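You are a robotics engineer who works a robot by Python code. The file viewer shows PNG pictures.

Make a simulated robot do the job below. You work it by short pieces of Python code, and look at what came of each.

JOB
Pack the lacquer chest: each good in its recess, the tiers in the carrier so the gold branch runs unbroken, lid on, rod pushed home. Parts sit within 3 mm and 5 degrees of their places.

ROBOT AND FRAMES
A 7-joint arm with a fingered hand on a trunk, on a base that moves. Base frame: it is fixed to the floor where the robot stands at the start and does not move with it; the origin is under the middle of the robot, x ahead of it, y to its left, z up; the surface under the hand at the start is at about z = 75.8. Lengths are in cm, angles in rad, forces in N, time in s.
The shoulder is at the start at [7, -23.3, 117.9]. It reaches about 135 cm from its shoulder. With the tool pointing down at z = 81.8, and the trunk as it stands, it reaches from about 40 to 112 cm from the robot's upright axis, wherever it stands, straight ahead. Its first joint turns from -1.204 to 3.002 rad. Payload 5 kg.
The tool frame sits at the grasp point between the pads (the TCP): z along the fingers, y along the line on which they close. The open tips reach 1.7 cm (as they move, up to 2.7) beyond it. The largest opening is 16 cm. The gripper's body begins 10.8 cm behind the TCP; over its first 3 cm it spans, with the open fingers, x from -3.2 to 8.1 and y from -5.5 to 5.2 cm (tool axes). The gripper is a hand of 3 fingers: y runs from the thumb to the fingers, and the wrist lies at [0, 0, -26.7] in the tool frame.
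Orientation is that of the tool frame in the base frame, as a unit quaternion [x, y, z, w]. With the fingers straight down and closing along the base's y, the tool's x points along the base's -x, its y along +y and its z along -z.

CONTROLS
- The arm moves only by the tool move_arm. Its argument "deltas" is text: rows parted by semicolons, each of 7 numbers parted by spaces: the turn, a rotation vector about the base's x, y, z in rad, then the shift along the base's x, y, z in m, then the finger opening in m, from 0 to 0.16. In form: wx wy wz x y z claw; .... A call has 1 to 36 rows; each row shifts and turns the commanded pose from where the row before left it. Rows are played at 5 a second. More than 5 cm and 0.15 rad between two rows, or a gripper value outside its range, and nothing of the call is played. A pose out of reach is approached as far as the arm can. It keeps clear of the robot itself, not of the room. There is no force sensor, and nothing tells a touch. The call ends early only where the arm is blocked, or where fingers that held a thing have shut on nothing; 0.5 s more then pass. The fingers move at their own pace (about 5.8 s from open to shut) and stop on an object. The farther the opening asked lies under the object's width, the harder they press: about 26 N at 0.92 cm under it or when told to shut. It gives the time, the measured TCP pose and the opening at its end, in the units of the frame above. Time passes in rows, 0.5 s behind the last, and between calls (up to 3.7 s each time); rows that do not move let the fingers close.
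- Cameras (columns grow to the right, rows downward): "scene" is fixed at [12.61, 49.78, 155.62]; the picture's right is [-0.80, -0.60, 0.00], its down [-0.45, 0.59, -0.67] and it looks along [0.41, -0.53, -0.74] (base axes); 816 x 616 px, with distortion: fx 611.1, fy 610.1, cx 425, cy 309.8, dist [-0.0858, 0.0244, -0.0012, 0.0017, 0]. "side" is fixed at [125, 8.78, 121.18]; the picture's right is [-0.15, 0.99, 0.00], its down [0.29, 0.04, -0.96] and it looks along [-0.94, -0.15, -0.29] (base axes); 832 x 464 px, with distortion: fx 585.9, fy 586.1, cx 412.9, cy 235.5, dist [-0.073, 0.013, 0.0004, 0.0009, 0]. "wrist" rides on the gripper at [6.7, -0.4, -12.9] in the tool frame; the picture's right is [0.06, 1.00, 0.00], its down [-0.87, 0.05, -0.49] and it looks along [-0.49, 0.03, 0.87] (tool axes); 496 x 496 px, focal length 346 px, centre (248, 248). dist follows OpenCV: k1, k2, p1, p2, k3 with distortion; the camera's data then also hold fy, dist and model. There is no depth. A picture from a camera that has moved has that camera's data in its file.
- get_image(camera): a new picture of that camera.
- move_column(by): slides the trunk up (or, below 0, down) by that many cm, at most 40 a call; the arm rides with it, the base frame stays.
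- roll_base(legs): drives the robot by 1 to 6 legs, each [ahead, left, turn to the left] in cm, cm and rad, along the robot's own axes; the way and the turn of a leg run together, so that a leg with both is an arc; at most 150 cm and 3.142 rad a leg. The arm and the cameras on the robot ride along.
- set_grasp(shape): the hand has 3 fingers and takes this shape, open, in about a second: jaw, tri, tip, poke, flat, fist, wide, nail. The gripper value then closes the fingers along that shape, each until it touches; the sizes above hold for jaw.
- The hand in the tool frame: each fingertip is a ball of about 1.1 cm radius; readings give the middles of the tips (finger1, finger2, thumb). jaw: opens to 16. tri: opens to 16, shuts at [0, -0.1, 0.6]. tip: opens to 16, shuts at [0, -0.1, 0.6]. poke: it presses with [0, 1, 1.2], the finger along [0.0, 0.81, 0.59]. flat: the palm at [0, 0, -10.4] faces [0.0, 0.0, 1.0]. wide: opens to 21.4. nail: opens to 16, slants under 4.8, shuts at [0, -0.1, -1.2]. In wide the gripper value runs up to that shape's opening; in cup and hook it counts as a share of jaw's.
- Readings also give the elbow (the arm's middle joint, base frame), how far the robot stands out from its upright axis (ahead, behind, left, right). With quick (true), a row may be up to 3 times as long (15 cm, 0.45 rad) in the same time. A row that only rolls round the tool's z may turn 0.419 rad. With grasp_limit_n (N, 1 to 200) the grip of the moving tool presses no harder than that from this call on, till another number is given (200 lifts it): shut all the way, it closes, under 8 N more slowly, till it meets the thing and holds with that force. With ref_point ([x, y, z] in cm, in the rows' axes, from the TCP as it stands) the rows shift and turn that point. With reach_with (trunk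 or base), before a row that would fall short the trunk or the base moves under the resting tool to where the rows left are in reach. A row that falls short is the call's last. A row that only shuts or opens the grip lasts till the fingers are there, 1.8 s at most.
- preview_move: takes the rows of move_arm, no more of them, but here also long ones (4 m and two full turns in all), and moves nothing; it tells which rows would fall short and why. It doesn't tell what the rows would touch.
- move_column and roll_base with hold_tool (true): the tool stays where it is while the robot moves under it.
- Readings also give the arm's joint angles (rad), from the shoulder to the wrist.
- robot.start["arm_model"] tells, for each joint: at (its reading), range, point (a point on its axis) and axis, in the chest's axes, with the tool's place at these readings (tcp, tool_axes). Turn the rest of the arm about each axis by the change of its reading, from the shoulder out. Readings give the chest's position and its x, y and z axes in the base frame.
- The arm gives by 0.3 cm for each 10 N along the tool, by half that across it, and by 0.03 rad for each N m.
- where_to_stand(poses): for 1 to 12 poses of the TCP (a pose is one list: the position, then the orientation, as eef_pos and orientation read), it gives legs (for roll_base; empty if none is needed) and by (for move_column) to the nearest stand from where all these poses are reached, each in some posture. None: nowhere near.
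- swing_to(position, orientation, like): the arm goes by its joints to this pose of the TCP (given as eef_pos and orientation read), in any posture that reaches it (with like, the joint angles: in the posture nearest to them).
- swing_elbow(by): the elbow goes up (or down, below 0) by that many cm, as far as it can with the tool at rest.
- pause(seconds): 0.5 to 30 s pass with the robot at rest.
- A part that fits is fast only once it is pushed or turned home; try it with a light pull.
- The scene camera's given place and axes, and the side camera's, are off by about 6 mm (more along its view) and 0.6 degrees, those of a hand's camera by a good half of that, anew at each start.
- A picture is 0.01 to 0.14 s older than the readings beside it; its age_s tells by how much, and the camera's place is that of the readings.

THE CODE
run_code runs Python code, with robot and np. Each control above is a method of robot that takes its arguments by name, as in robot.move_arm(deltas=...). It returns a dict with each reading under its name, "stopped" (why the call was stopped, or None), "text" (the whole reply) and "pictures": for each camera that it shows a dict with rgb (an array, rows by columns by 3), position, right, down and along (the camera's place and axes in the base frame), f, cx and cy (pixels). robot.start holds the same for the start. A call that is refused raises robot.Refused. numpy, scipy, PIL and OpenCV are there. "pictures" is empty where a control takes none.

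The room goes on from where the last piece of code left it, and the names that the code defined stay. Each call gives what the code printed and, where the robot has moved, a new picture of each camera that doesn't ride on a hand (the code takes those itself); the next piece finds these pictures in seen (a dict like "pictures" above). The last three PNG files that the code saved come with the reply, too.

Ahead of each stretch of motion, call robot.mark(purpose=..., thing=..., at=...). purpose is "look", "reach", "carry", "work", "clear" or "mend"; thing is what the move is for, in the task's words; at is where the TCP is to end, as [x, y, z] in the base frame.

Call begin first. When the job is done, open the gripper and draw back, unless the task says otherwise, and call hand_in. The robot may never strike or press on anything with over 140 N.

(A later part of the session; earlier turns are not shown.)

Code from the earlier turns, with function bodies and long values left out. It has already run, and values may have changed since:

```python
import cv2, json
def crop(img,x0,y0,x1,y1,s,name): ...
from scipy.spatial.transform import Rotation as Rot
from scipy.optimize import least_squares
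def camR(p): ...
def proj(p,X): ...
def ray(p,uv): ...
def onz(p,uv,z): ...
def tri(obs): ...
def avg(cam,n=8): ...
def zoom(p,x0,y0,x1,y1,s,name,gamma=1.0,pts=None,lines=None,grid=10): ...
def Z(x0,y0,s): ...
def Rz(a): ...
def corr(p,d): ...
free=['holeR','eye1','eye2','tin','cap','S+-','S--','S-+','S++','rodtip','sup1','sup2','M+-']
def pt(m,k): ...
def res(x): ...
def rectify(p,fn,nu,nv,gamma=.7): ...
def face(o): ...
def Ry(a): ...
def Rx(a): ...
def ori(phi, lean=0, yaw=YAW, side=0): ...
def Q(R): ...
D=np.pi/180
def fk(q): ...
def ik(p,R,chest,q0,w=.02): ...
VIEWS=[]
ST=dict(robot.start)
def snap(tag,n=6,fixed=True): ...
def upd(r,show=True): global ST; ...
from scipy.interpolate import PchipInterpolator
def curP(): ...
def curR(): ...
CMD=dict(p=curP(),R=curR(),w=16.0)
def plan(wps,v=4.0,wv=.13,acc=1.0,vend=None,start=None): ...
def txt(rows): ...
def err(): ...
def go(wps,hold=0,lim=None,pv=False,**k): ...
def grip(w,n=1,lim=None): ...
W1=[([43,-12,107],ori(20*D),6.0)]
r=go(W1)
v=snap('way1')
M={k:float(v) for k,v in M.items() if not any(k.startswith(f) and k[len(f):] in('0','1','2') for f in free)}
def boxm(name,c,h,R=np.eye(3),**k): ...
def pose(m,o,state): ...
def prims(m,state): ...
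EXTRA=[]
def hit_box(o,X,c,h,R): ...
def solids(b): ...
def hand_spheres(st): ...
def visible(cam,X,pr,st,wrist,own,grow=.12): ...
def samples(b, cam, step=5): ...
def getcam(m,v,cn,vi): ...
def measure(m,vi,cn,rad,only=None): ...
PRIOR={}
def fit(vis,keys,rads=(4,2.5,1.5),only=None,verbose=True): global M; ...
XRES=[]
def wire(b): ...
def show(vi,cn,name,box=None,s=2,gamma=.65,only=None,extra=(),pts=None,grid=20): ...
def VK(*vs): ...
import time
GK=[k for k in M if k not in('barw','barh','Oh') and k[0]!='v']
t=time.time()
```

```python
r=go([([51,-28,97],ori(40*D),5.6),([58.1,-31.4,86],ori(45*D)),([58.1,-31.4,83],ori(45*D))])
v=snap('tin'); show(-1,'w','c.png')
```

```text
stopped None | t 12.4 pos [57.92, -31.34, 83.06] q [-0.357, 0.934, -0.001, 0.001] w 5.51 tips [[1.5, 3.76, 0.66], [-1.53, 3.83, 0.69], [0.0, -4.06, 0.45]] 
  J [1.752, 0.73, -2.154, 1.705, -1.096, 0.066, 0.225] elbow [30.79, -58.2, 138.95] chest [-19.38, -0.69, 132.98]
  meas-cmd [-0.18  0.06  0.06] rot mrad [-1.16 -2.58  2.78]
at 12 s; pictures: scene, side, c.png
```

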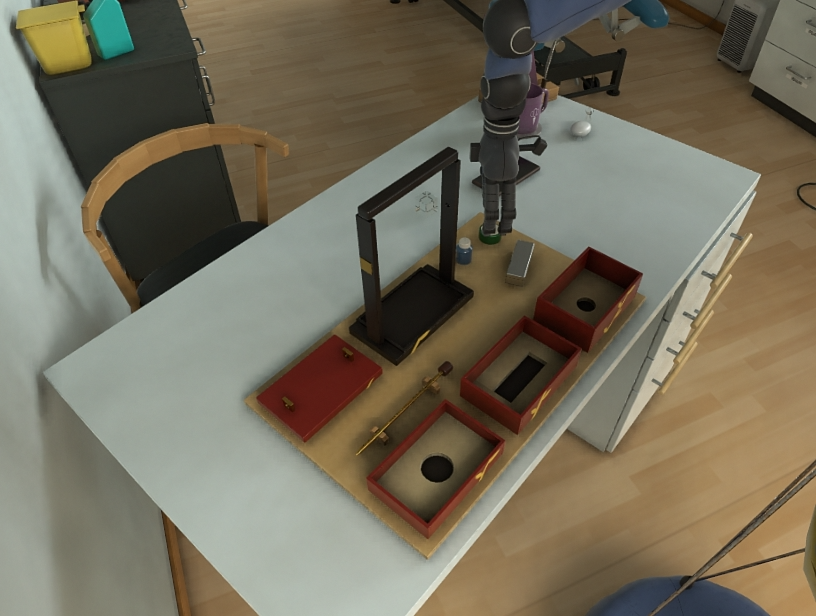

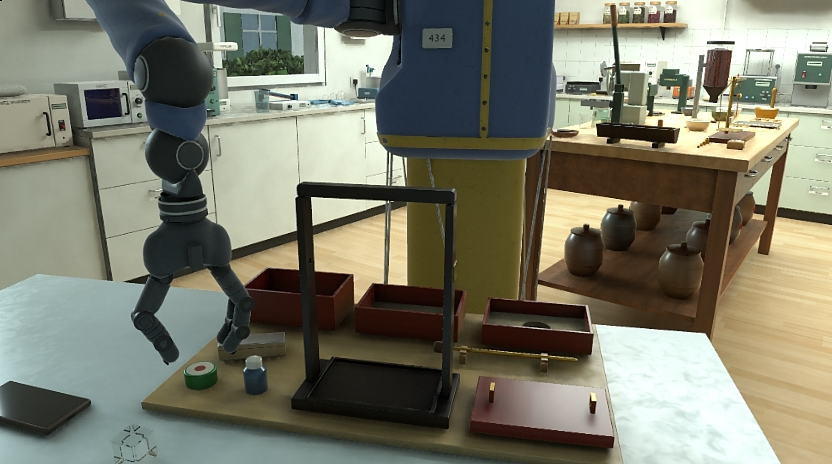

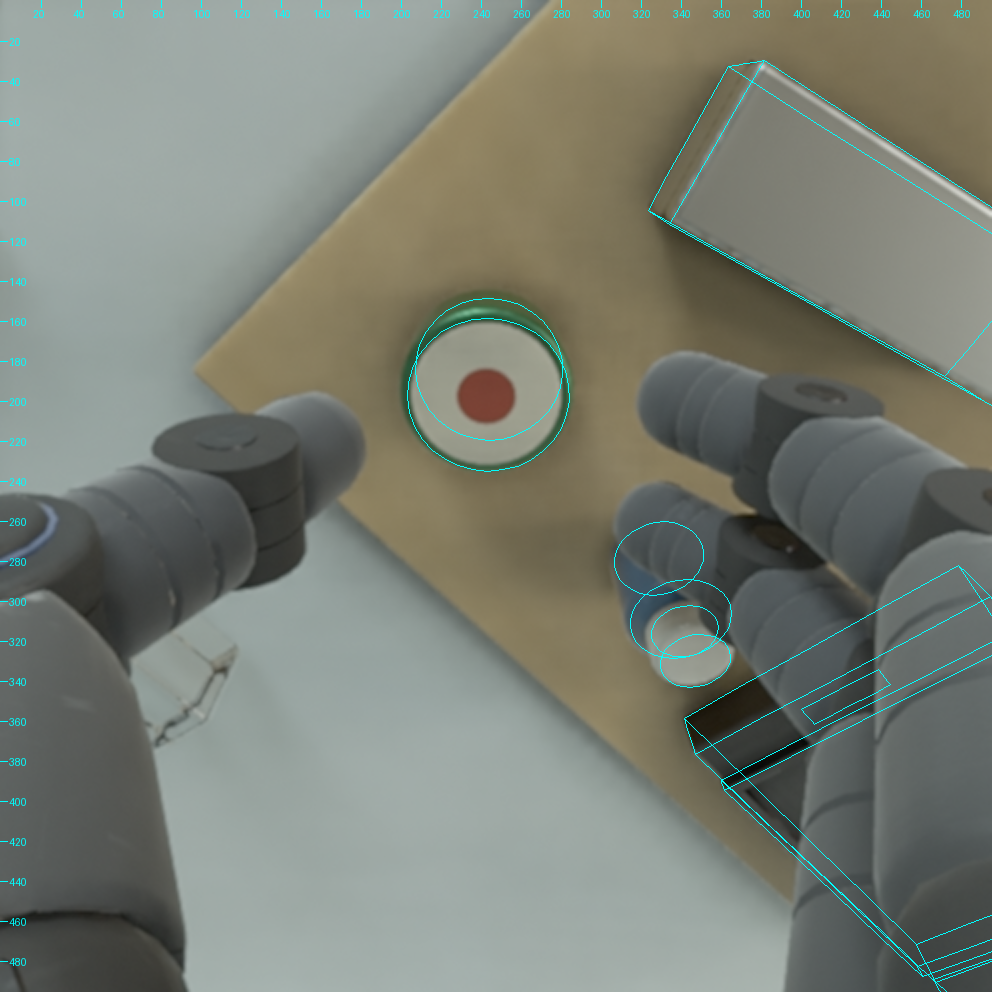

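```python
def edge_search(img,uv,n,rad,al=(-.7,0,.7)):
    t=np.c_[n[:,1],-n[:,0]]; ss=np.arange(-rad-1,rad+1.01,.25); prof=0
    for a_ in al:
        q=(uv[:,None]+n[:,None]*ss[None,:,None]+t[:,None]*a_).astype(np.float32); prof=prof+cv2.remap(img,q[...,0],q[...,1],cv2.INTER_CUBIC)/len(al)
    df=prof[:,6:]-prof[:,:-6]; lum=df.mean(2,keepdims=True); gm=np.sqrt(lum[...,0]**2+3*((df-lum)**2).sum(2)); s2=ss[3:-3]
    k=gm.argmax(1); i=np.arange(len(k)); good=(k>0)&(k<len(s2)-1); k=np.clip(k,1,len(s2)-2)
    off=s2[k]+.25*np.clip(.5*(gm[i,k-1]-gm[i,k+1])/(gm[i,k-1]-2*gm[i,k]+gm[i,k+1]-1e-9),-1,1)
    return uv+n*off[:,None],good,gm[i,k]
def tipsW(st): return np.array(st['fingertips'])@Rot.from_quat(st['orientation']).as_matrix().T+st['eef_pos']
TIPOB=[]
def add_tips(vi,cn,which=(0,1,2),rad=None):
    v=VIEWS[vi];cam=getcam(M,v,cn,vi);st=v['st'];R=Rot.from_quat(st['orientation']).as_matrix();C=tipsW(st);allp=[]
    for i in which:
        c_=C[i]; d=c_-cam['position']; L=np.linalg.norm(d); d/=L; sg=-1 if i==2 else 1; y=abs(st['fingertips'][i][1])
        sl=np.interp(y,[1.1,4,9],[50,38,0] if i<2 else [35,22,-18])*D
        ax=R@[0,-sg*np.sin(sl),np.cos(sl)]; back=R@[0,sg*np.cos(sl),np.sin(sl)]
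        e1=np.cross(d,[0.3,0.2,1]);e1/=np.linalg.norm(e1);e2=np.cross(d,e1); a_=np.linspace(0,2*np.pi,36,endpoint=False)
        N=np.cos(a_)[:,None]*e1+np.sin(a_)[:,None]*e2; N=N[(N@ax>0)&(N@back<.35)]
        if len(N)==0: continue
        X=c_+1.05*N; ok=np.ones(len(X),bool)
        for j in range(3):
            if j!=i:
                for back_ in(0,1,2):
                    dd=X-cam['position'];dd/=np.linalg.norm(dd,axis=1)[:,None]; ok&=np.linalg.norm(np.cross(dd,C[j]-back_*R[:,2]-cam['position']),axis=1)>1.35
        if not ok.any(): continue
        X=X[ok];uv=proj(cam,X);n=uv-proj(cam,c_);n/=np.linalg.norm(n,axis=1)[:,None]
        q,good,g_=edge_search(cam['f32'],uv,n,rad or(6 if cn=='w' else 3)); good&=g_>15
        if good.sum()>2:
            rays=np.array([camR(v[cn])@ray(v[cn],u) for u in q[good]]); TIPOB.append((vi,cn,i,c_,rays)); allp+=list(q[good])
    return allp
def tipres(m,split=False):
    r=[];cc={}
    for vi,cn,i,c_,rays in TIPOB:
        if (vi,cn) not in cc: cc[vi,cn]=corr(VIEWS[vi][cn],np.array([m['c'+cn+str(j)] for j in range(6)]))
        cam=cc[vi,cn]; e=np.linalg.norm(np.cross(rays,camR(cam)@(c_-cam['position'])),axis=1)-m['tipF' if i<2 else 'tipT']
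        z=e/.06
        r.append(e if split else np.sign(z)*np.sqrt(np.log1p(z*z))*min(1,np.sqrt(2.5/len(e))))
    return r if split else np.concatenate(r)
M['tipF']=1.05;M['tipT']=1.1
pp={}
for vi in range(4):
    for cn in 'wds':
        if (vi,cn) in((1,'w'),(3,'s')): continue
        pp[vi,cn]=add_tips(vi,cn,(0,1) if (vi,cn)==(2,'s') else (2,) if (vi,cn)==(3,'d') else (0,1,2))
for o,e in zip(TIPOB,tipres(M,True)): print(o[:3],e)
XRES[:]=[tipres]
for k in('rCx','rCy','rAx','rAy','rBx','rBy'): M[k]=0.
GK=[k for k in M if k not in('barw','barh','Oh','ptop','rCx','rCy','rAx','rAy','rBx','rBy') and k[0]!='v']
ALL=[(0,'s'),(0,'d'),(0,'w'),(1,'w'),(2,'w'),(3,'w')]
OB=fit(ALL,GK+VK(0,1,2,3),rads=(2.5,1.5,1.5))
for o,e in zip(TIPOB,tipres(M,True)): print(o[:3],e)
zoom(VIEWS[3]['w'],120,130,400,330,4,'a.png',.7,pts=pp[3,'w']+[u for vi,cn,ob in OB if vi==3 for o in ob for u in o[2]])
```

```text
(0, 'w', 0) [-0.06 -0.09 -0.1  -0.12 -0.13 -0.12 -0.11 -0.12 -0.11 -0.11 -0.1  -0.09 -0.09 -0.1  -0.09 -0.09 -0.03]
(0, 'w', 1) [-0.05 -0.1  -0.12 -0.15 -0.15 -0.17 -0.18 -0.2  -0.21 -0.21 -0.2  -0.19 -0.16 -0.15 -0.14]
(0, 'w', 2) [-0.05 -0.01  0.02  0.06  0.09  0.13  0.13  0.15  0.17  0.18  0.16  0.17  0.19]
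(0, 'd', 0) [-0.06 -0.04 -0.02 -0.02 -0.01  0.01  0.04  0.24]
(0, 'd', 1) [-0.08 -0.1  -0.1  -0.07 -0.06 -0.07]
(0, 'd', 2) [0.23 0.18 0.17 0.17 0.15 0.14 0.07 0.08 0.07 0.04]
(0, 's', 0) [ 0.13  0.12  0.1   0.06  0.04  0.02  0.   -0.02 -0.07 -0.1 ]
(0, 's', 2) [0.07 0.09 0.12 0.13 0.14 0.13 0.12 0.12 0.14 0.14 0.16 0.13 0.14]
(1, 'd', 0) [-0.06 -0.04 -0.01  0.    0.01  0.04  0.07]
(1, 'd', 1) [-0.08 -0.07 -0.06 -0.05]
(1, 'd', 2) [0.05 0.06 0.06 0.09 0.04 0.01 0.02 0.05 0.04 0.  ]
(1, 's', 0) [ 0.08  0.02  0.02 -0.02 -0.04 -0.04 -0.05 -0.07 -0.07]
(1, 's', 2) [-0.02 -0.01  0.07  0.09  0.11  0.12  0.11  0.11  0.16  0.17  0.16  0.14  0.14]
(2, 'w', 0) [-0.22 -0.21 -0.19 -0.22 -0.19 -0.17 -0.15 -0.12 -0.09 -0.04 -0.04  0.03  0.02  0.05 -0.16 -0.17 -0.18 -0.22]
(2, 'w', 1) [-0.22 -0.24 -0.24 -0.26 -0.26 -0.25 -0.23 -0.22 -0.19 -0.14 -0.12 -0.14 -0.19 -0.22]
(2, 'w', 2) [-0.06 -0.03  0.03  0.09  0.12  0.14]
(2, 'd', 1) [-0.19 -0.22 -0.25]
(2, 'd', 2) [ 0.18  0.18  0.14  0.1   0.05  0.01 -0.04 -0.09 -0.14  0.23  0.24]
(2, 's', 0) [-0.06 -0.06 -0.12 -0.12 -0.14]
(2, 's', 1) [ 0.39  0.34  0.39 -0.15]
(3, 'w', 0) [-0.25 -0.21 -0.15 -0.09 -0.04  0.    0.06  0.09]
(3, 'w', 1) [-0.21 -0.21 -0.19 -0.2  -0.18 -0.14 -0.11 -0.08 -0.18]
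(3, 'w', 2) [0.09 0.12 0.19 0.19 0.18 0.15]
(3, 'd', 2) [ 0.34  0.32  0.3   0.24  0.17  0.14  0.08  0.   -0.04]
[(0, 's', 656, 0.11), (0, 'd', 621, 0.21), (0, 'w', 108, 0.31), (1, 'w', 226, 0.18), (2, 'w', 412, 0.26), (3, 'w', 111, 0.2)]
zb 76.996(0.048), W 10.903(0.017), L 16.920(0.018), foot 0.445(0.025), hA 5.996(0.030), hB 4.569(0.030), hC 3.503(0.037), hL 1.468(0.030), Ax 33.795(0.044), Ay -25.278(0.047), Aa -0.058(0.003), Bx 34.960(0.039), By -4.838(0.039), Ba -0.058(0.002), Cx 36.040(0.043), Cy 15.878(0.038), Ca -0.056(0.002), Lx 59.156(0.040), Ly 15.291(0.033), La -0.058(0.002), Kx 57.426(0.034), Ky -6.119(0.031), Ka -0.056(0.002), KW 10.761(0.042), KL 20.548(0.036), Kh 1.721(0.030), cs0 -0.094(0.089), cs1 -0.174(0.083), cs2 -0.890(0.076), cs3 -0.009(0.001), cs4 -0.004(0.001), cs5 0.000(0.001), cd0 -0.419(0.101), cd1 0.369(0.076), cd2 -0.099(0.061), cd3 -0.002(0.001), cd4 -0.008(0.001), cd5 0.002(0.001), cw0 -0.029(0.039), cw1 0.020(0.037), cw2 0.077(0.047), cw3 -0.003(0.001), cw4 -0.005(0.001), cw5 0.006(0.001), wall 0.452(0.014), pin 8.831(0.018), pth 0.930(0.026), pw 2.831(0.036), Tx 57.952(0.044), Ty -31.669(0.042), Tr 1.948(0.013), Th 2.150(0.034), Ox 58.489(0.041), Oy -23.226(0.040), Or 1.446(0.017), Ocr 0.951(0.016), Och 4.835(0.026), Sx 48.753(0.042), Sy -27.808(0.041), Sa 0.342(0.004), SW 3.359(0.019), SL 9.968(0.034), Sh 2.533(0.029), zi 1.567(0.054), rCr 2.283(0.019), rAr 1.613(0.042), rBW 3.458(0.040), rBL 10.068(0.056), ey 6.306(0.011), eW 1.903(0.043), eT 0.544(0.021), eH 1.913(0.045), tipF 0.999(0.026), tipT 1.184(0.027)
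(0, 'w', 0) [ 0.06  0.04  0.04  0.03  0.02  0.04  0.04  0.04  0.04  0.03  0.03  0.02  0.01 -0.02 -0.03 -0.04  0.08]
(0, 'w', 1) [ 0.08  0.04  0.02  0.01  0.01 -0.01 -0.03 -0.05 -0.07 -0.08 -0.09 -0.09 -0.08 -0.09 -0.1 ]
(0, 'w', 2) [-0.11 -0.08 -0.07 -0.04 -0.02 -0.   -0.01 -0.    0.    0.   -0.01 -0.    0.01]
(0, 'd', 0) [0.01 0.01 0.02 0.02 0.03 0.04 0.06 0.25]
(0, 'd', 1) [ 0.02 -0.01 -0.02  0.    0.   -0.01]
(0, 'd', 2) [0.13 0.09 0.08 0.09 0.09 0.09 0.03 0.04 0.03 0.  ]
(0, 's', 0) [ 0.14  0.13  0.1   0.07  0.04  0.02  0.01 -0.01 -0.06 -0.08]
(0, 's', 2) [-0.05 -0.03 -0.01 -0.    0.01  0.    0.    0.01  0.03  0.03  0.06  0.05  0.06]
(1, 'd', 0) [0.01 0.03 0.05 0.06 0.06 0.08 0.11]
(1, 'd', 1) [0.   0.01 0.01 0.02]
(1, 'd', 2) [-0.05 -0.04 -0.03  0.02 -0.03 -0.05 -0.03  0.   -0.   -0.03]
(1, 's', 0) [ 0.11  0.06  0.05  0.02  0.01  0.01  0.01 -0.01 -0.01]
(1, 's', 2) [-0.1  -0.09 -0.02  0.    0.01  0.03  0.01  0.02  0.06  0.07  0.07  0.05  0.05]
(2, 'w', 0) [-0.07 -0.05 -0.02 -0.05 -0.02 -0.01  0.    0.02  0.05  0.08  0.06  0.12  0.09  0.1  -0.06 -0.06 -0.06 -0.08]
(2, 'w', 1) [-0.07 -0.08 -0.08 -0.1  -0.1  -0.09 -0.08 -0.08 -0.06 -0.03 -0.02 -0.02 -0.06 -0.07]
(2, 'w', 2) [-0.11 -0.09 -0.05 -0.01  0.01  0.  ]
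(2, 'd', 1) [-0.04 -0.06 -0.08]
(2, 'd', 2) [-0.04 -0.03 -0.05 -0.06 -0.09 -0.1  -0.12 -0.14 -0.17 -0.01  0.01]
(2, 's', 0) [ 0.03  0.01 -0.04 -0.05 -0.08]
(2, 's', 1) [ 0.46  0.41  0.46 -0.1 ]
(3, 'w', 0) [-0.08 -0.06 -0.    0.04  0.08  0.1   0.14  0.15]
(3, 'w', 1) [-0.04 -0.04 -0.03 -0.04 -0.02  0.    0.03  0.04 -0.05]
(3, 'w', 2) [ 0.04  0.06  0.11 -0.   -0.   -0.02]
(3, 'd', 2) [ 0.05  0.05  0.06  0.04  0.01  0.02  0.   -0.03 -0.04]
at 12 s; pictures: a.png
```

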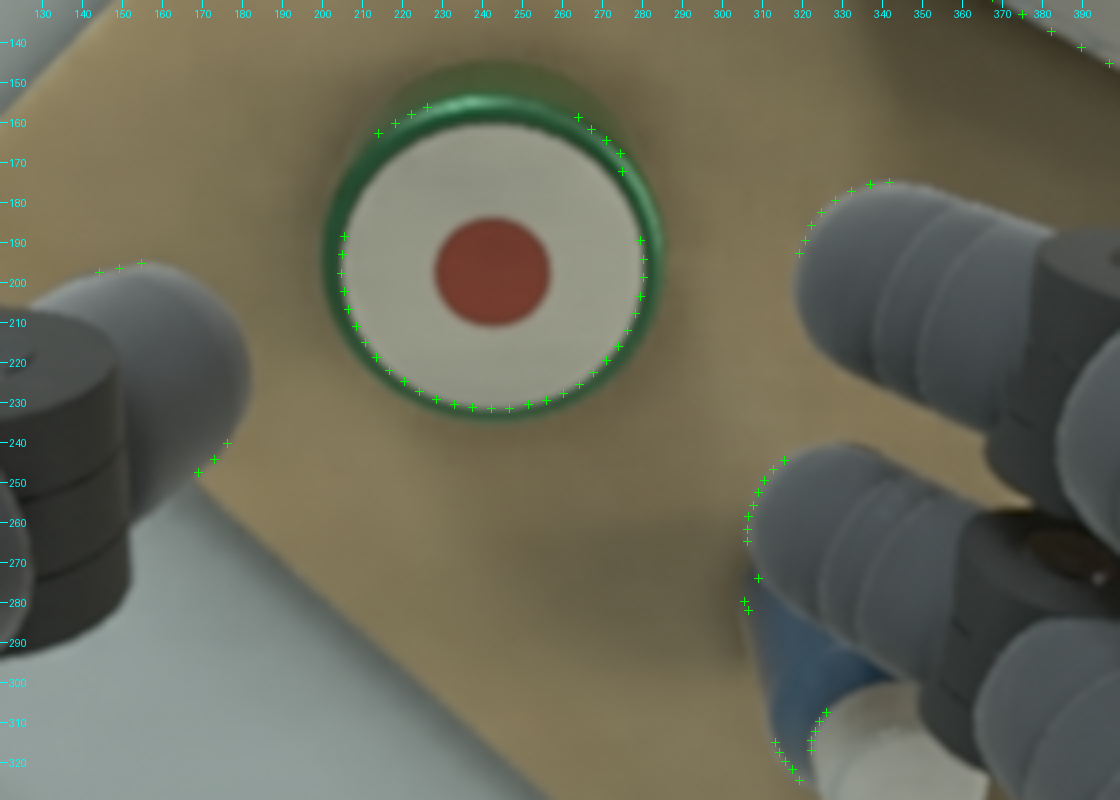

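```python
_samples=samples
def samples(b,cam,step=5):
    if b.get('full'):
        a_=np.linspace(0,2*np.pi,24,endpoint=False); U=np.c_[np.cos(a_),np.sin(a_),0*a_]
        return U,np.c_[-U[:,1],U[:,0],0*a_],[int(x/(np.pi/2)) for x in a_]
    return _samples(b,cam,step)
def tin_extra(m,state):
    ps=pose(m,'T',state)
    if ps is None: return []
    R,p=ps;out=[]
    for n,r in(('Tdot',m['Tdot']),('Tlab',m['Tlab'])):
        b=boxm(n,p+R@[0,0,m['Th']],[r,r,0],R,full=True);b['t']='ch';b['o']='T';out.append(b)
    return out
EXTRA[:]=[tin_extra]
M.update(Tdot=.75,Tlab=1.93,Tr=2.15)
VIEWS[3]['hide']=('T','O');VIEWS[0]['hide']=('Tlab',);VIEWS[2]['hide']=('T',)
GK+=['Tdot','Tlab']
OB=fit(ALL,GK+VK(0,1,2,3),rads=(1.5,1.5))
show(3,'w','a.png',(120,130,400,350),4)
```

```text
[(0, 's', 681, 0.12), (0, 'd', 645, 0.23), (0, 'w', 108, 0.3), (1, 'w', 226, 0.18), (2, 'w', 434, 0.24), (3, 'w', 114, 0.13)]
zb 76.957(0.050), W 10.905(0.017), L 16.925(0.018), foot 0.457(0.027), hA 6.004(0.030), hB 4.575(0.030), hC 3.510(0.037), hL 1.467(0.030), Ax 33.771(0.043), Ay -25.279(0.046), Aa -0.058(0.003), Bx 34.945(0.038), By -4.833(0.038), Ba -0.058(0.002), Cx 36.034(0.043), Cy 15.888(0.037), Ca -0.057(0.002), Lx 59.160(0.040), Ly 15.286(0.032), La -0.059(0.002), Kx 57.419(0.034), Ky -6.132(0.030), Ka -0.057(0.002), KW 10.770(0.042), KL 20.569(0.035), Kh 1.724(0.030), cs0 -0.107(0.088), cs1 -0.158(0.081), cs2 -0.907(0.075), cs3 -0.009(0.001), cs4 -0.004(0.001), cs5 -0.000(0.001), cd0 -0.481(0.100), cd1 0.340(0.075), cd2 -0.121(0.059), cd3 -0.001(0.001), cd4 -0.009(0.001), cd5 0.001(0.001), cw0 -0.053(0.038), cw1 0.024(0.037), cw2 0.094(0.047), cw3 -0.003(0.001), cw4 -0.006(0.001), cw5 0.005(0.001), wall 0.452(0.014), pin 8.833(0.018), pth 0.930(0.026), pw 2.830(0.036), Tx 57.938(0.042), Ty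 -31.696(0.039), Tr 1.932(0.026), Th 2.254(0.027), Ox 58.454(0.042), Oy -23.227(0.039), Or 1.423(0.024), Ocr 0.977(0.016), Och 4.886(0.031), Sx 48.757(0.042), Sy -27.800(0.041), Sa 0.345(0.004), SW 3.366(0.019), SL 9.979(0.036), Sh 2.547(0.032), zi 1.584(0.055), rCr 2.283(0.019), rAr 1.616(0.042), rBW 3.459(0.040), rBL 10.070(0.056), ey 6.308(0.011), eW 1.902(0.043), eT 0.542(0.021), eH 1.913(0.044), tipF 1.007(0.026), tipT 1.184(0.026), Tdot 0.739(0.007), Tlab 1.935(0.009)
at 12 s; pictures: a.png
```

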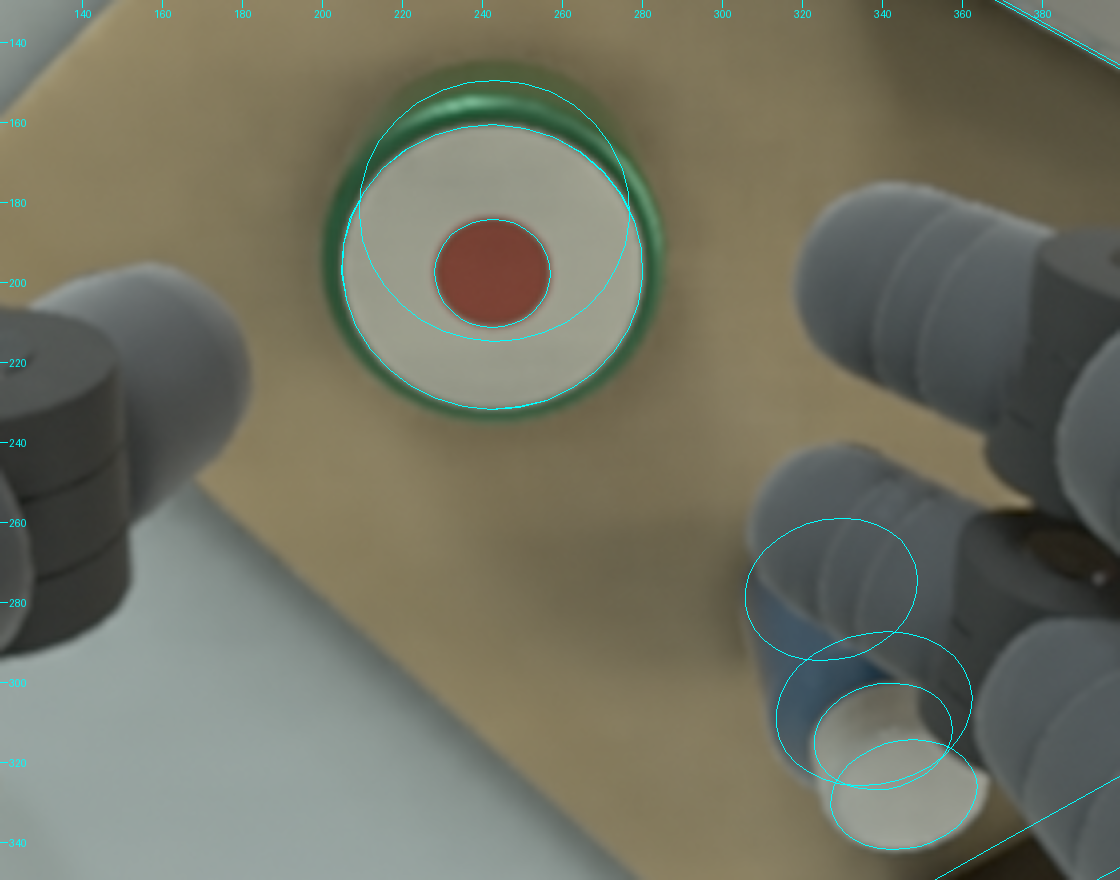

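```python
M['Tr']=2.19; GK.remove('Tr')
for i in range(4): VIEWS[i]['hide']=tuple(set(VIEWS[i].get('hide',()))|{'T'})
def off(): return curP()-CMD['p']
R=ori(45*D); tgt=np.array([M['Tx'],M['Ty'],M['zb']+2.1])-.16*R[:,1]
c_=tgt-off()
go([(c_+[0,0,1.5],R),(c_,R)],v=2,acc=.6)
grip(0,1,lim=10)
v=snap('tin grip'); show(-1,'w','c.png',(120,130,400,350),4)
```

```text
stopped None | t 14.0 pos [58.09, -31.89, 78.99] q [-0.357, 0.934, -0.001, 0.0] w 5.51 tips [[1.5, 3.76, 0.66], [-1.53, 3.83, 0.69], [0.0, -4.06, 0.45]] 
  J [1.693, 0.723, -2.159, 1.667, -1.059, 0.037, 0.202] elbow [31.43, -58.0, 136.5] chest [-19.37, -0.71, 132.98]
  meas-cmd [-0.13 -0.01 -0.01] rot mrad [-1.87 -0.71  2.78]
stopped None | t 15.5 pos [58.09, -31.9, 79.0] q [-0.357, 0.934, 0.0, 0.001] w 3.68 tips [[1.48, 2.75, 0.62], [-1.55, 2.92, 0.59], [0.02, -2.86, 0.28]] 
  J [1.693, 0.723, -2.159, 1.667, -1.059, 0.037, 0.202] elbow [31.43, -58.0, 136.5] chest [-19.37, -0.71, 132.98]
  meas-cmd [-0.13 -0.02  0.  ] rot mrad [ 0.71 -1.87  2.78]
at 16 s; pictures: scene, side, c.png
```

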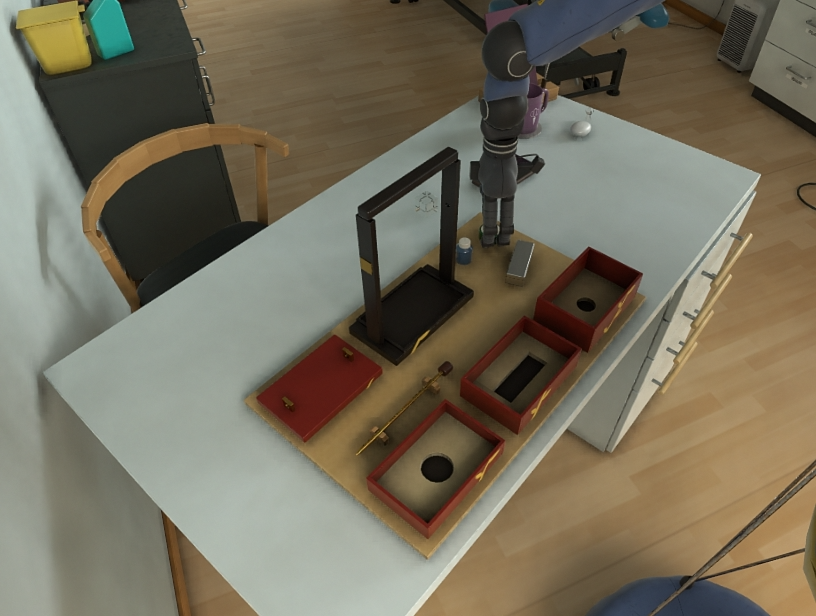

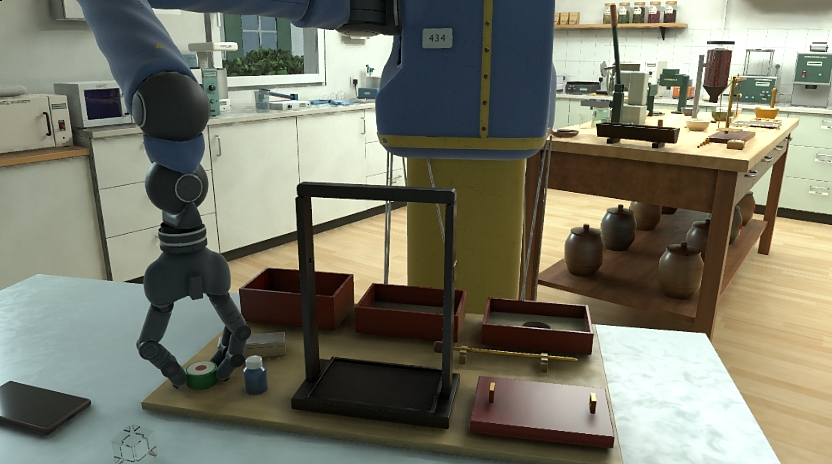

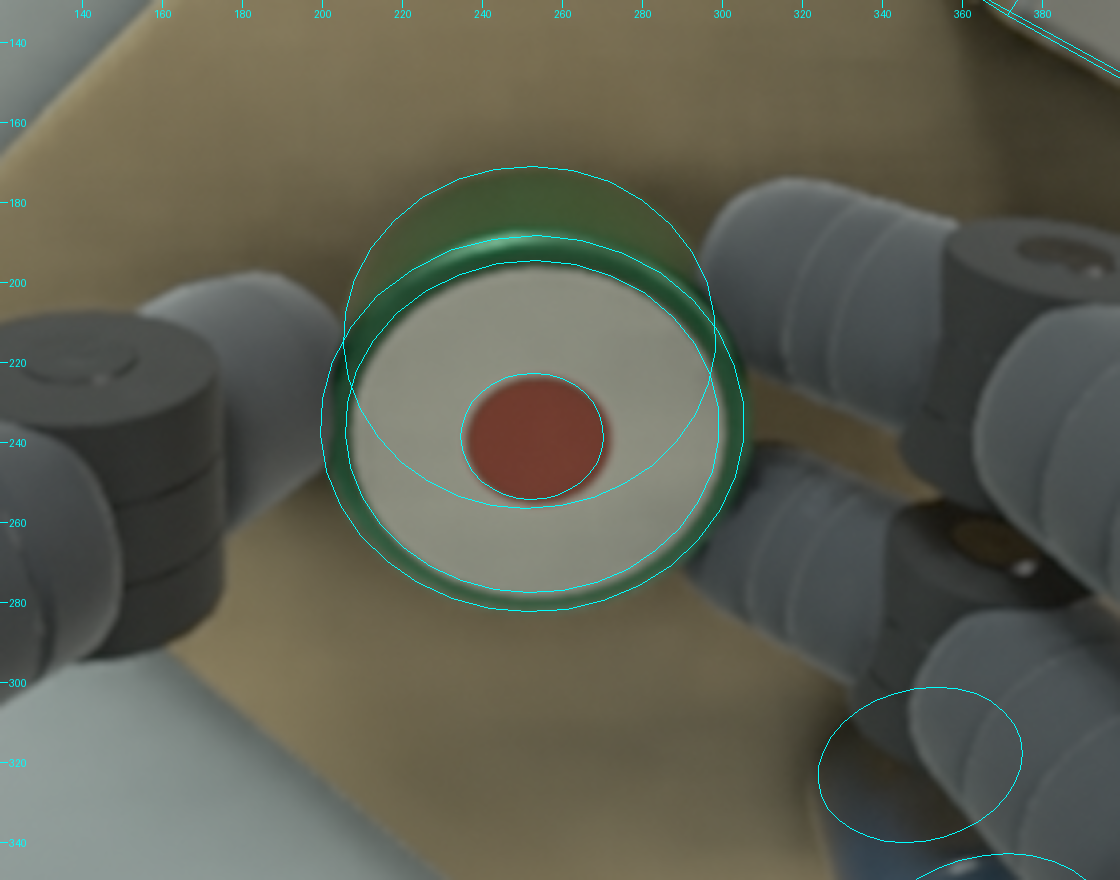

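```python
VIEWS[-1]['state']={'T':'g0'}
def setpose(k,p,R):
    a_,p_,r_=Rot.from_matrix(R).as_euler('ZYX'); M.update({k+'x':float(p[0]),k+'y':float(p[1]),k+'z':float(p[2]),k+'a':float(a_),k+'p':float(p_),k+'r':float(r_)})
def PK(k,c='xyzapr'): return [k+x for x in c]
def inhand(o,s,st=None):
    st=st or ST; R,p=pose(M,o,{o:s}); Rt=Rot.from_quat(st['orientation']).as_matrix(); return Rt.T@(p-st['eef_pos']),Rt.T@R
setpose('T_g0',[M['Tx'],M['Ty'],M['zb']],np.eye(3))
fit([(4,'w')],PK('T_g0','xy'),rads=(2,1.5),only='T')
HP,HR=inhand('T','g0'); print(HP)
R=ori(0); tgt=np.array([M['Cx'],M['Cy'],M['zb']+1.3])-R@HP; print(tgt)
robot.mark(purpose='carry',thing='round tin into its recess',at=[float(x) for x in tgt])
p=CMD['p']
go([(p+[0,0,4],None),([53,-26,90],ori(38*D)),([42,-5,92],ori(18*D)),([tgt[0]+.15,tgt[1],87.5],R),([tgt[0]+.15,tgt[1],86],R)])
v=snap('tin over'); v['state']={'T':'g1'}; v['hide']=('T',); setpose('T_g1',curP()+curR()@HP,curR()@HR); show(-1,'w','c.png')
```

```text
[(4, 'w', 73, 0.37)]
T_g0x 57.927(0.007), T_g0y -31.614(0.007)
[-0.06  0.32  2.04]
[35.95 15.57 80.3 ]
stopped None | t 20.0 pos [35.8, 15.7, 86.25] q [0.026, 1.0, -0.001, -0.002] w 3.6 tips [[1.51, 2.69, 0.59], [-1.54, 2.92, 0.55], [0.04, -2.93, 0.53]] 
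  J [1.691, 0.059, -1.937, 1.936, -1.196, -0.014, 1.908] elbow [43.24, -22.76, 138.53] chest [-19.33, -0.33, 132.85]
  meas-cmd [-0.3   0.13  0.25] rot mrad [-1.88  4.05  6.01]
at 20 s; pictures: scene, side, c.png
```

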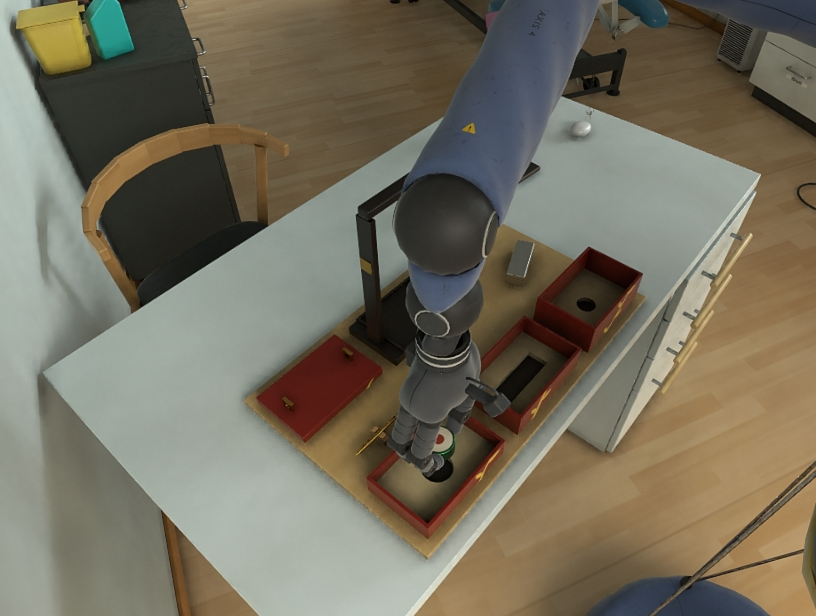

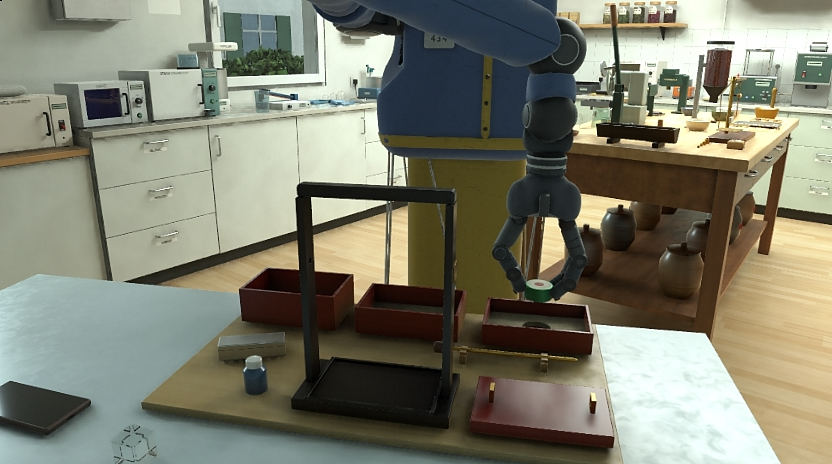

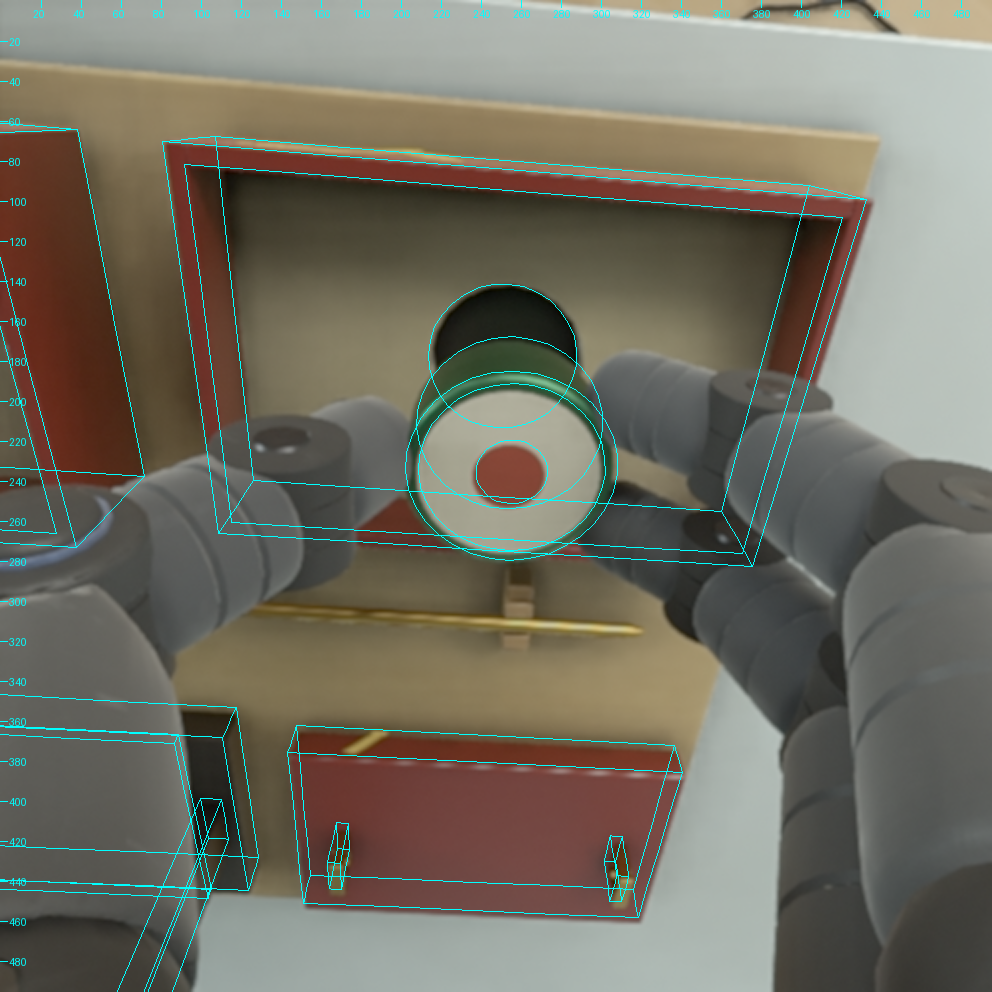

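```python
ALL+=[(5,'w')]
OB=fit(ALL+[(5,'d'),(5,'s')],GK+VK(0,1,2,3,5)+PK('T_g1','xyzpr'),rads=(2.5,1.5,1.5))
print([round(M[k],4) for k in VK(5)])
print(inhand('T','g1')[0])
show(5,'w','a.png',(70,50,450,300),3);show(5,'d','b.png',(480,240,600,340),10,only='TC');show(5,'s','c.png',(390,400,490,500),10,only='TC')
```

```text
[(0, 's', 661, 0.1), (0, 'd', 617, 0.21), (0, 'w', 111, 0.33), (1, 'w', 227, 0.2), (2, 'w', 433, 0.26), (3, 'w', 113, 0.16), (5, 'w', 308, 0.25), (5, 'd', 627, 0.21), (5, 's', 437, 0.1)]
zb 76.999(0.044), W 10.908(0.013), L 16.913(0.015), foot 0.431(0.021), hA 5.971(0.022), hB 4.553(0.021), hC 3.527(0.025), hL 1.455(0.020), Ax 33.776(0.041), Ay -25.229(0.043), Aa -0.058(0.002), Bx 34.948(0.034), By -4.797(0.036), Ba -0.059(0.002), Cx 36.037(0.034), Cy 15.920(0.034), Ca -0.056(0.001), Lx 59.154(0.033), Ly 15.321(0.030), La -0.057(0.002), Kx 57.417(0.031), Ky -6.096(0.030), Ka -0.058(0.001), KW 10.810(0.036), KL 20.560(0.029), Kh 1.675(0.024), cs0 -0.104(0.075), cs1 -0.213(0.073), cs2 -0.882(0.065), cs3 -0.008(0.001), cs4 -0.004(0.001), cs5 -0.000(0.001), cd0 -0.431(0.083), cd1 0.387(0.063), cd2 -0.093(0.056), cd3 -0.002(0.001), cd4 -0.009(0.001), cd5 0.002(0.000), cw0 -0.038(0.036), cw1 0.045(0.033), cw2 0.174(0.041), cw3 -0.005(0.001), cw4 -0.006(0.001), cw5 0.005(0.001), wall 0.449(0.009), pin 8.818(0.015), pth 0.947(0.022), pw 2.822(0.033), Tx 57.923(0.042), Ty -31.659(0.039), Th 2.188(0.022), Ox 58.454(0.040), Oy -23.169(0.038), Or 1.467(0.017), Ocr 0.972(0.015), Och 4.791(0.024), Sx 48.741(0.041), Sy -27.736(0.039), Sa 0.346(0.004), SW 3.376(0.020), SL 10.030(0.025), Sh 2.495(0.024), zi 1.528(0.043), rCr 2.282(0.013), rAr 1.616(0.031), rBW 3.462(0.034), rBL 10.055(0.052), ey 6.309(0.008), eW 1.852(0.034), eT 0.539(0.014), eH 1.940(0.029), tipF 1.005(0.026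), tipT 1.201(0.026), Tdot 0.743(0.005), Tlab 1.929(0.007), T_g1x 35.925(0.040), T_g1y 15.844(0.049), T_g1z 84.091(0.047), T_g1p 0.015(0.014), T_g1r -0.044(0.014)
[-0.0606, -0.0509, 0.0652, -0.0018, 0.0011, 0.0002]
[-0.13  0.15  2.16]
at 20 s; pictures: a.png, b.png, c.png
```

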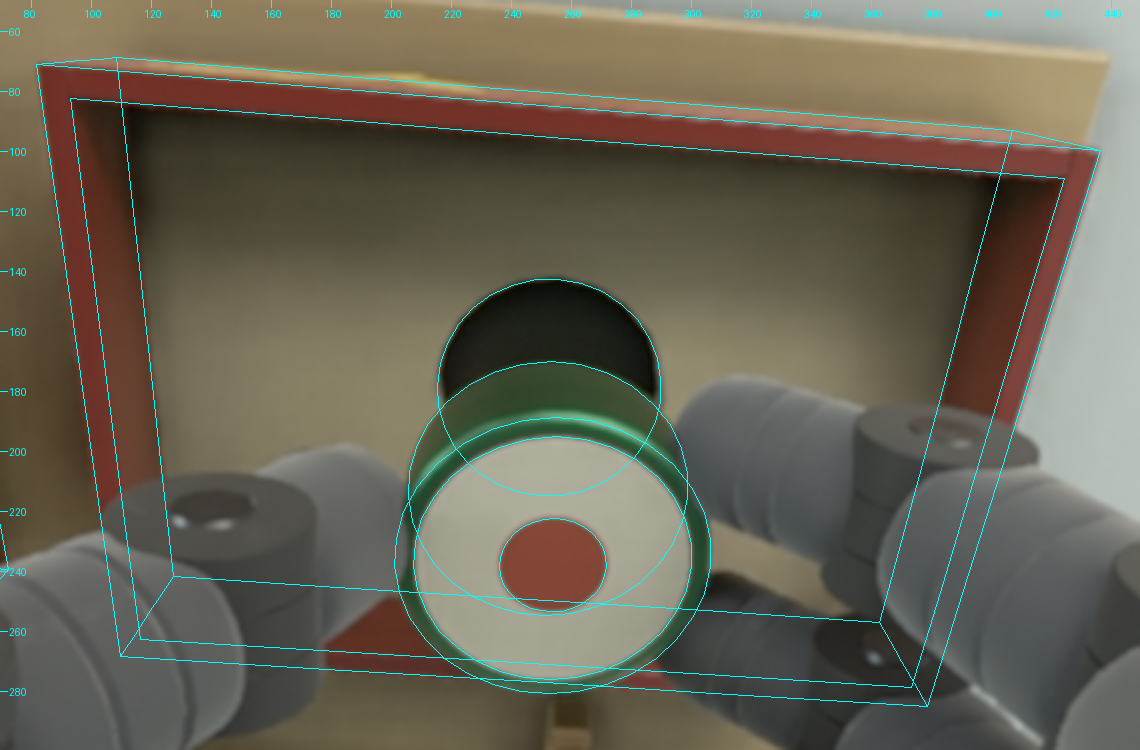

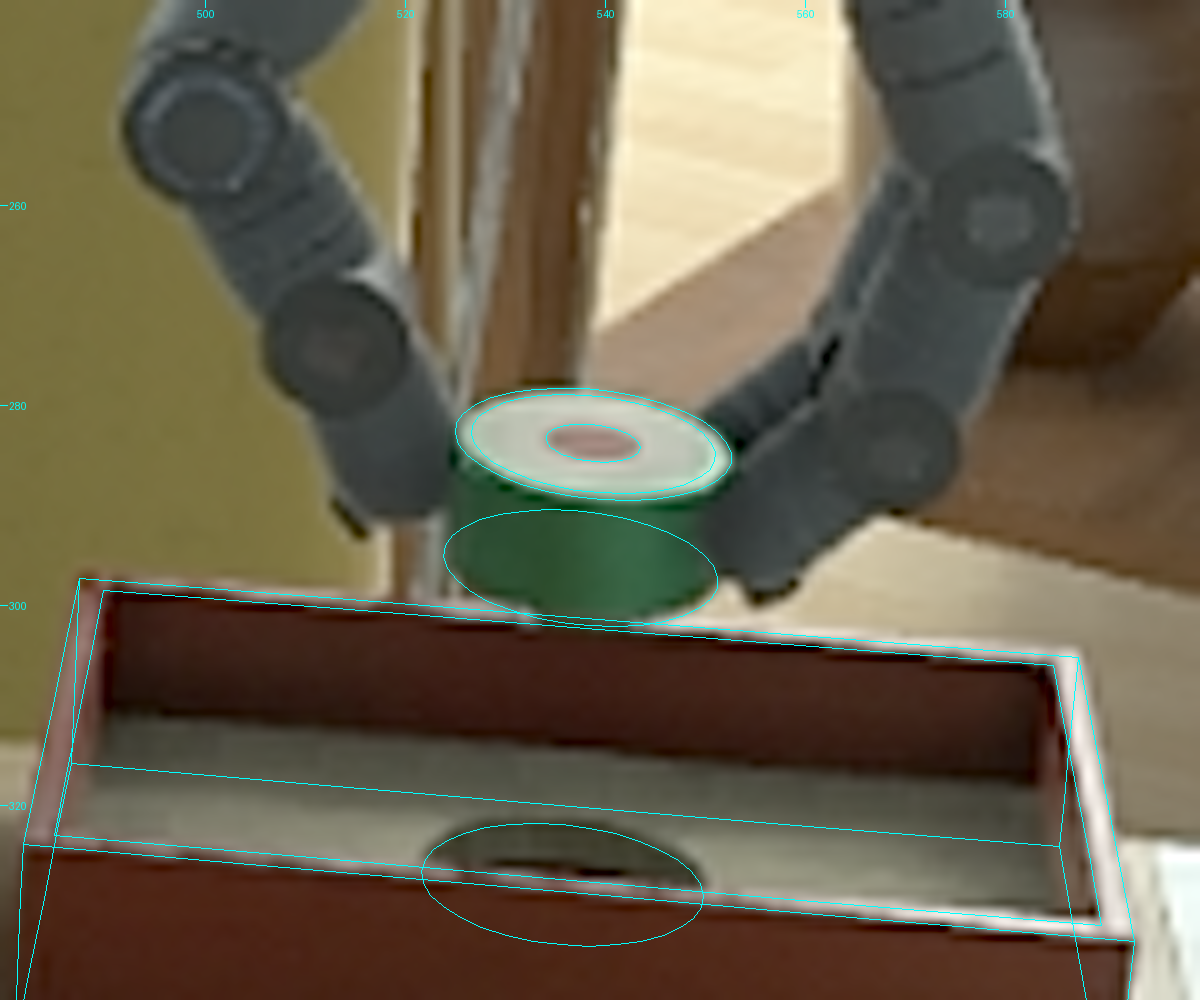

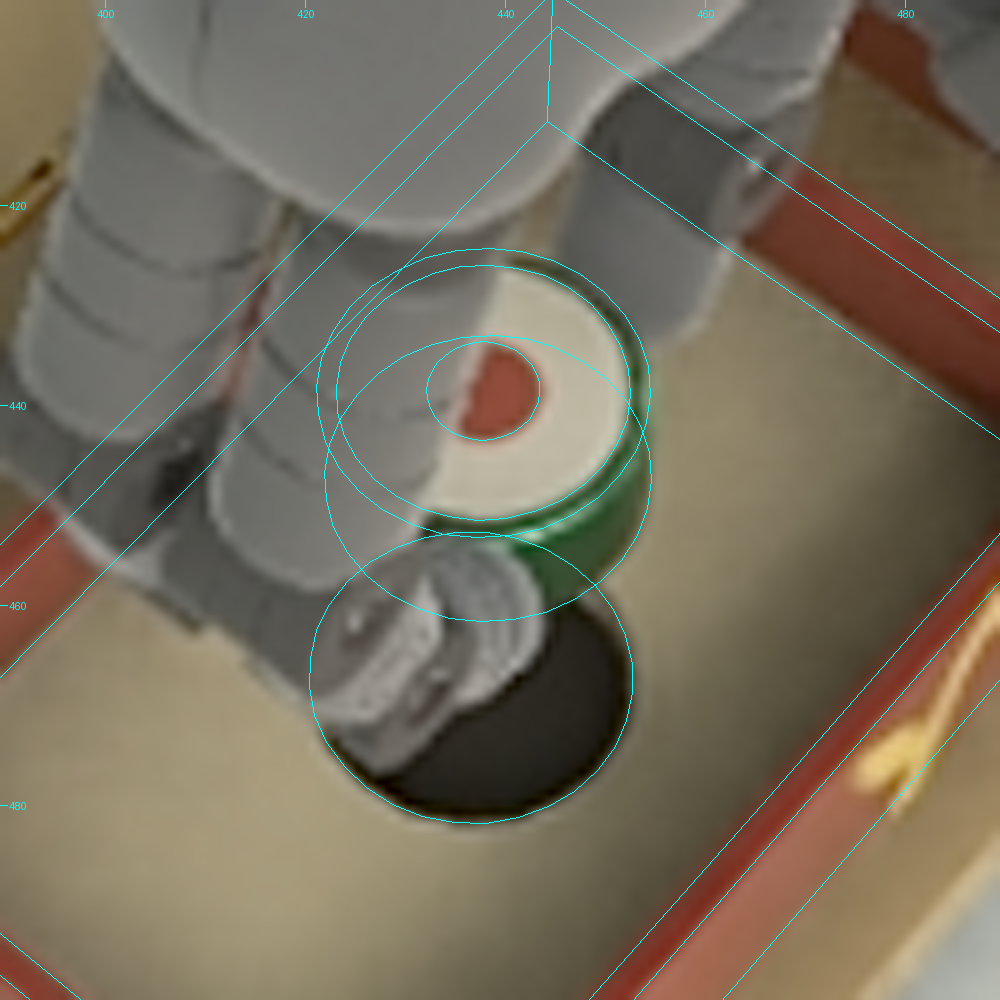

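```python
def cmd_for(pobj,ptgt,dR=np.eye(3)):
    # commanded TCP that takes the held point pobj to ptgt with world rotation dR
    return np.array(ptgt)+dR@(curP()-np.array(pobj))-off(), dR@CMD['R']
pT=pose(M,'T',{'T':'g1'})[1]
c_,R=cmd_for(pT,[M['Cx'],M['Cy'],M['zb']+2.05],Rx(.03))
HP,HR=inhand('T','g1')
go([(c_+[0,0,2],R),(c_,R)],v=2,acc=.6)
def held(o,s,tag,keys='xyzpr',cams='wds',rads=(2,1.5),base=None,hide=('T',),only=None):
    v=snap(tag); v['state']=dict(base or {},**{o:s}); v['hide']=hide; vi=len(VIEWS)-1
    setpose(o+'_'+s,curP()+curR()@HP,curR()@HR); print('pred',[round(M[k],3) for k in PK(o+'_'+s)])
    if keys: fit([(vi,c) for c in cams],PK(o+'_'+s,keys)+VK(vi),rads=rads,only=only)
    return vi
vi=held('T','g2','tin mouth'); print(M['Cx'],M['Cy'])
show(vi,'w','a.png',(70,50,450,300),3);show(vi,'d','b.png',(480,260,600,350),10,only='TC')
```

```text
stopped None | t 21.4 pos [36.09, 15.44, 81.07] q [0.029, 0.999, 0.013, 0.0] w 3.6 tips [[1.51, 2.69, 0.59], [-1.54, 2.92, 0.55], [0.04, -2.93, 0.53]] 
  J [1.625, 0.066, -1.986, 1.906, -1.14, -0.091, 1.871] elbow [43.37, -23.23, 134.63] chest [-19.47, -0.24, 132.94]
  meas-cmd [-0.12 -0.14  0.12] rot mrad [-4.   -0.75 -0.05]
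pred [36.226, 15.644, 78.916, -0.788, 0.032, -0.021]
[(6, 'w', 202, 0.29), (6, 'd', 620, 0.21), (6, 's', 440, 0.1)]
T_g2x 36.083(0.023), T_g2y 15.783(0.036), T_g2z 79.145(0.014), T_g2p 0.046(0.013), T_g2r -0.029(0.013)
36.036857157925546 15.919662222587055
at 21 s; pictures: scene, side, a.png, b.png
```

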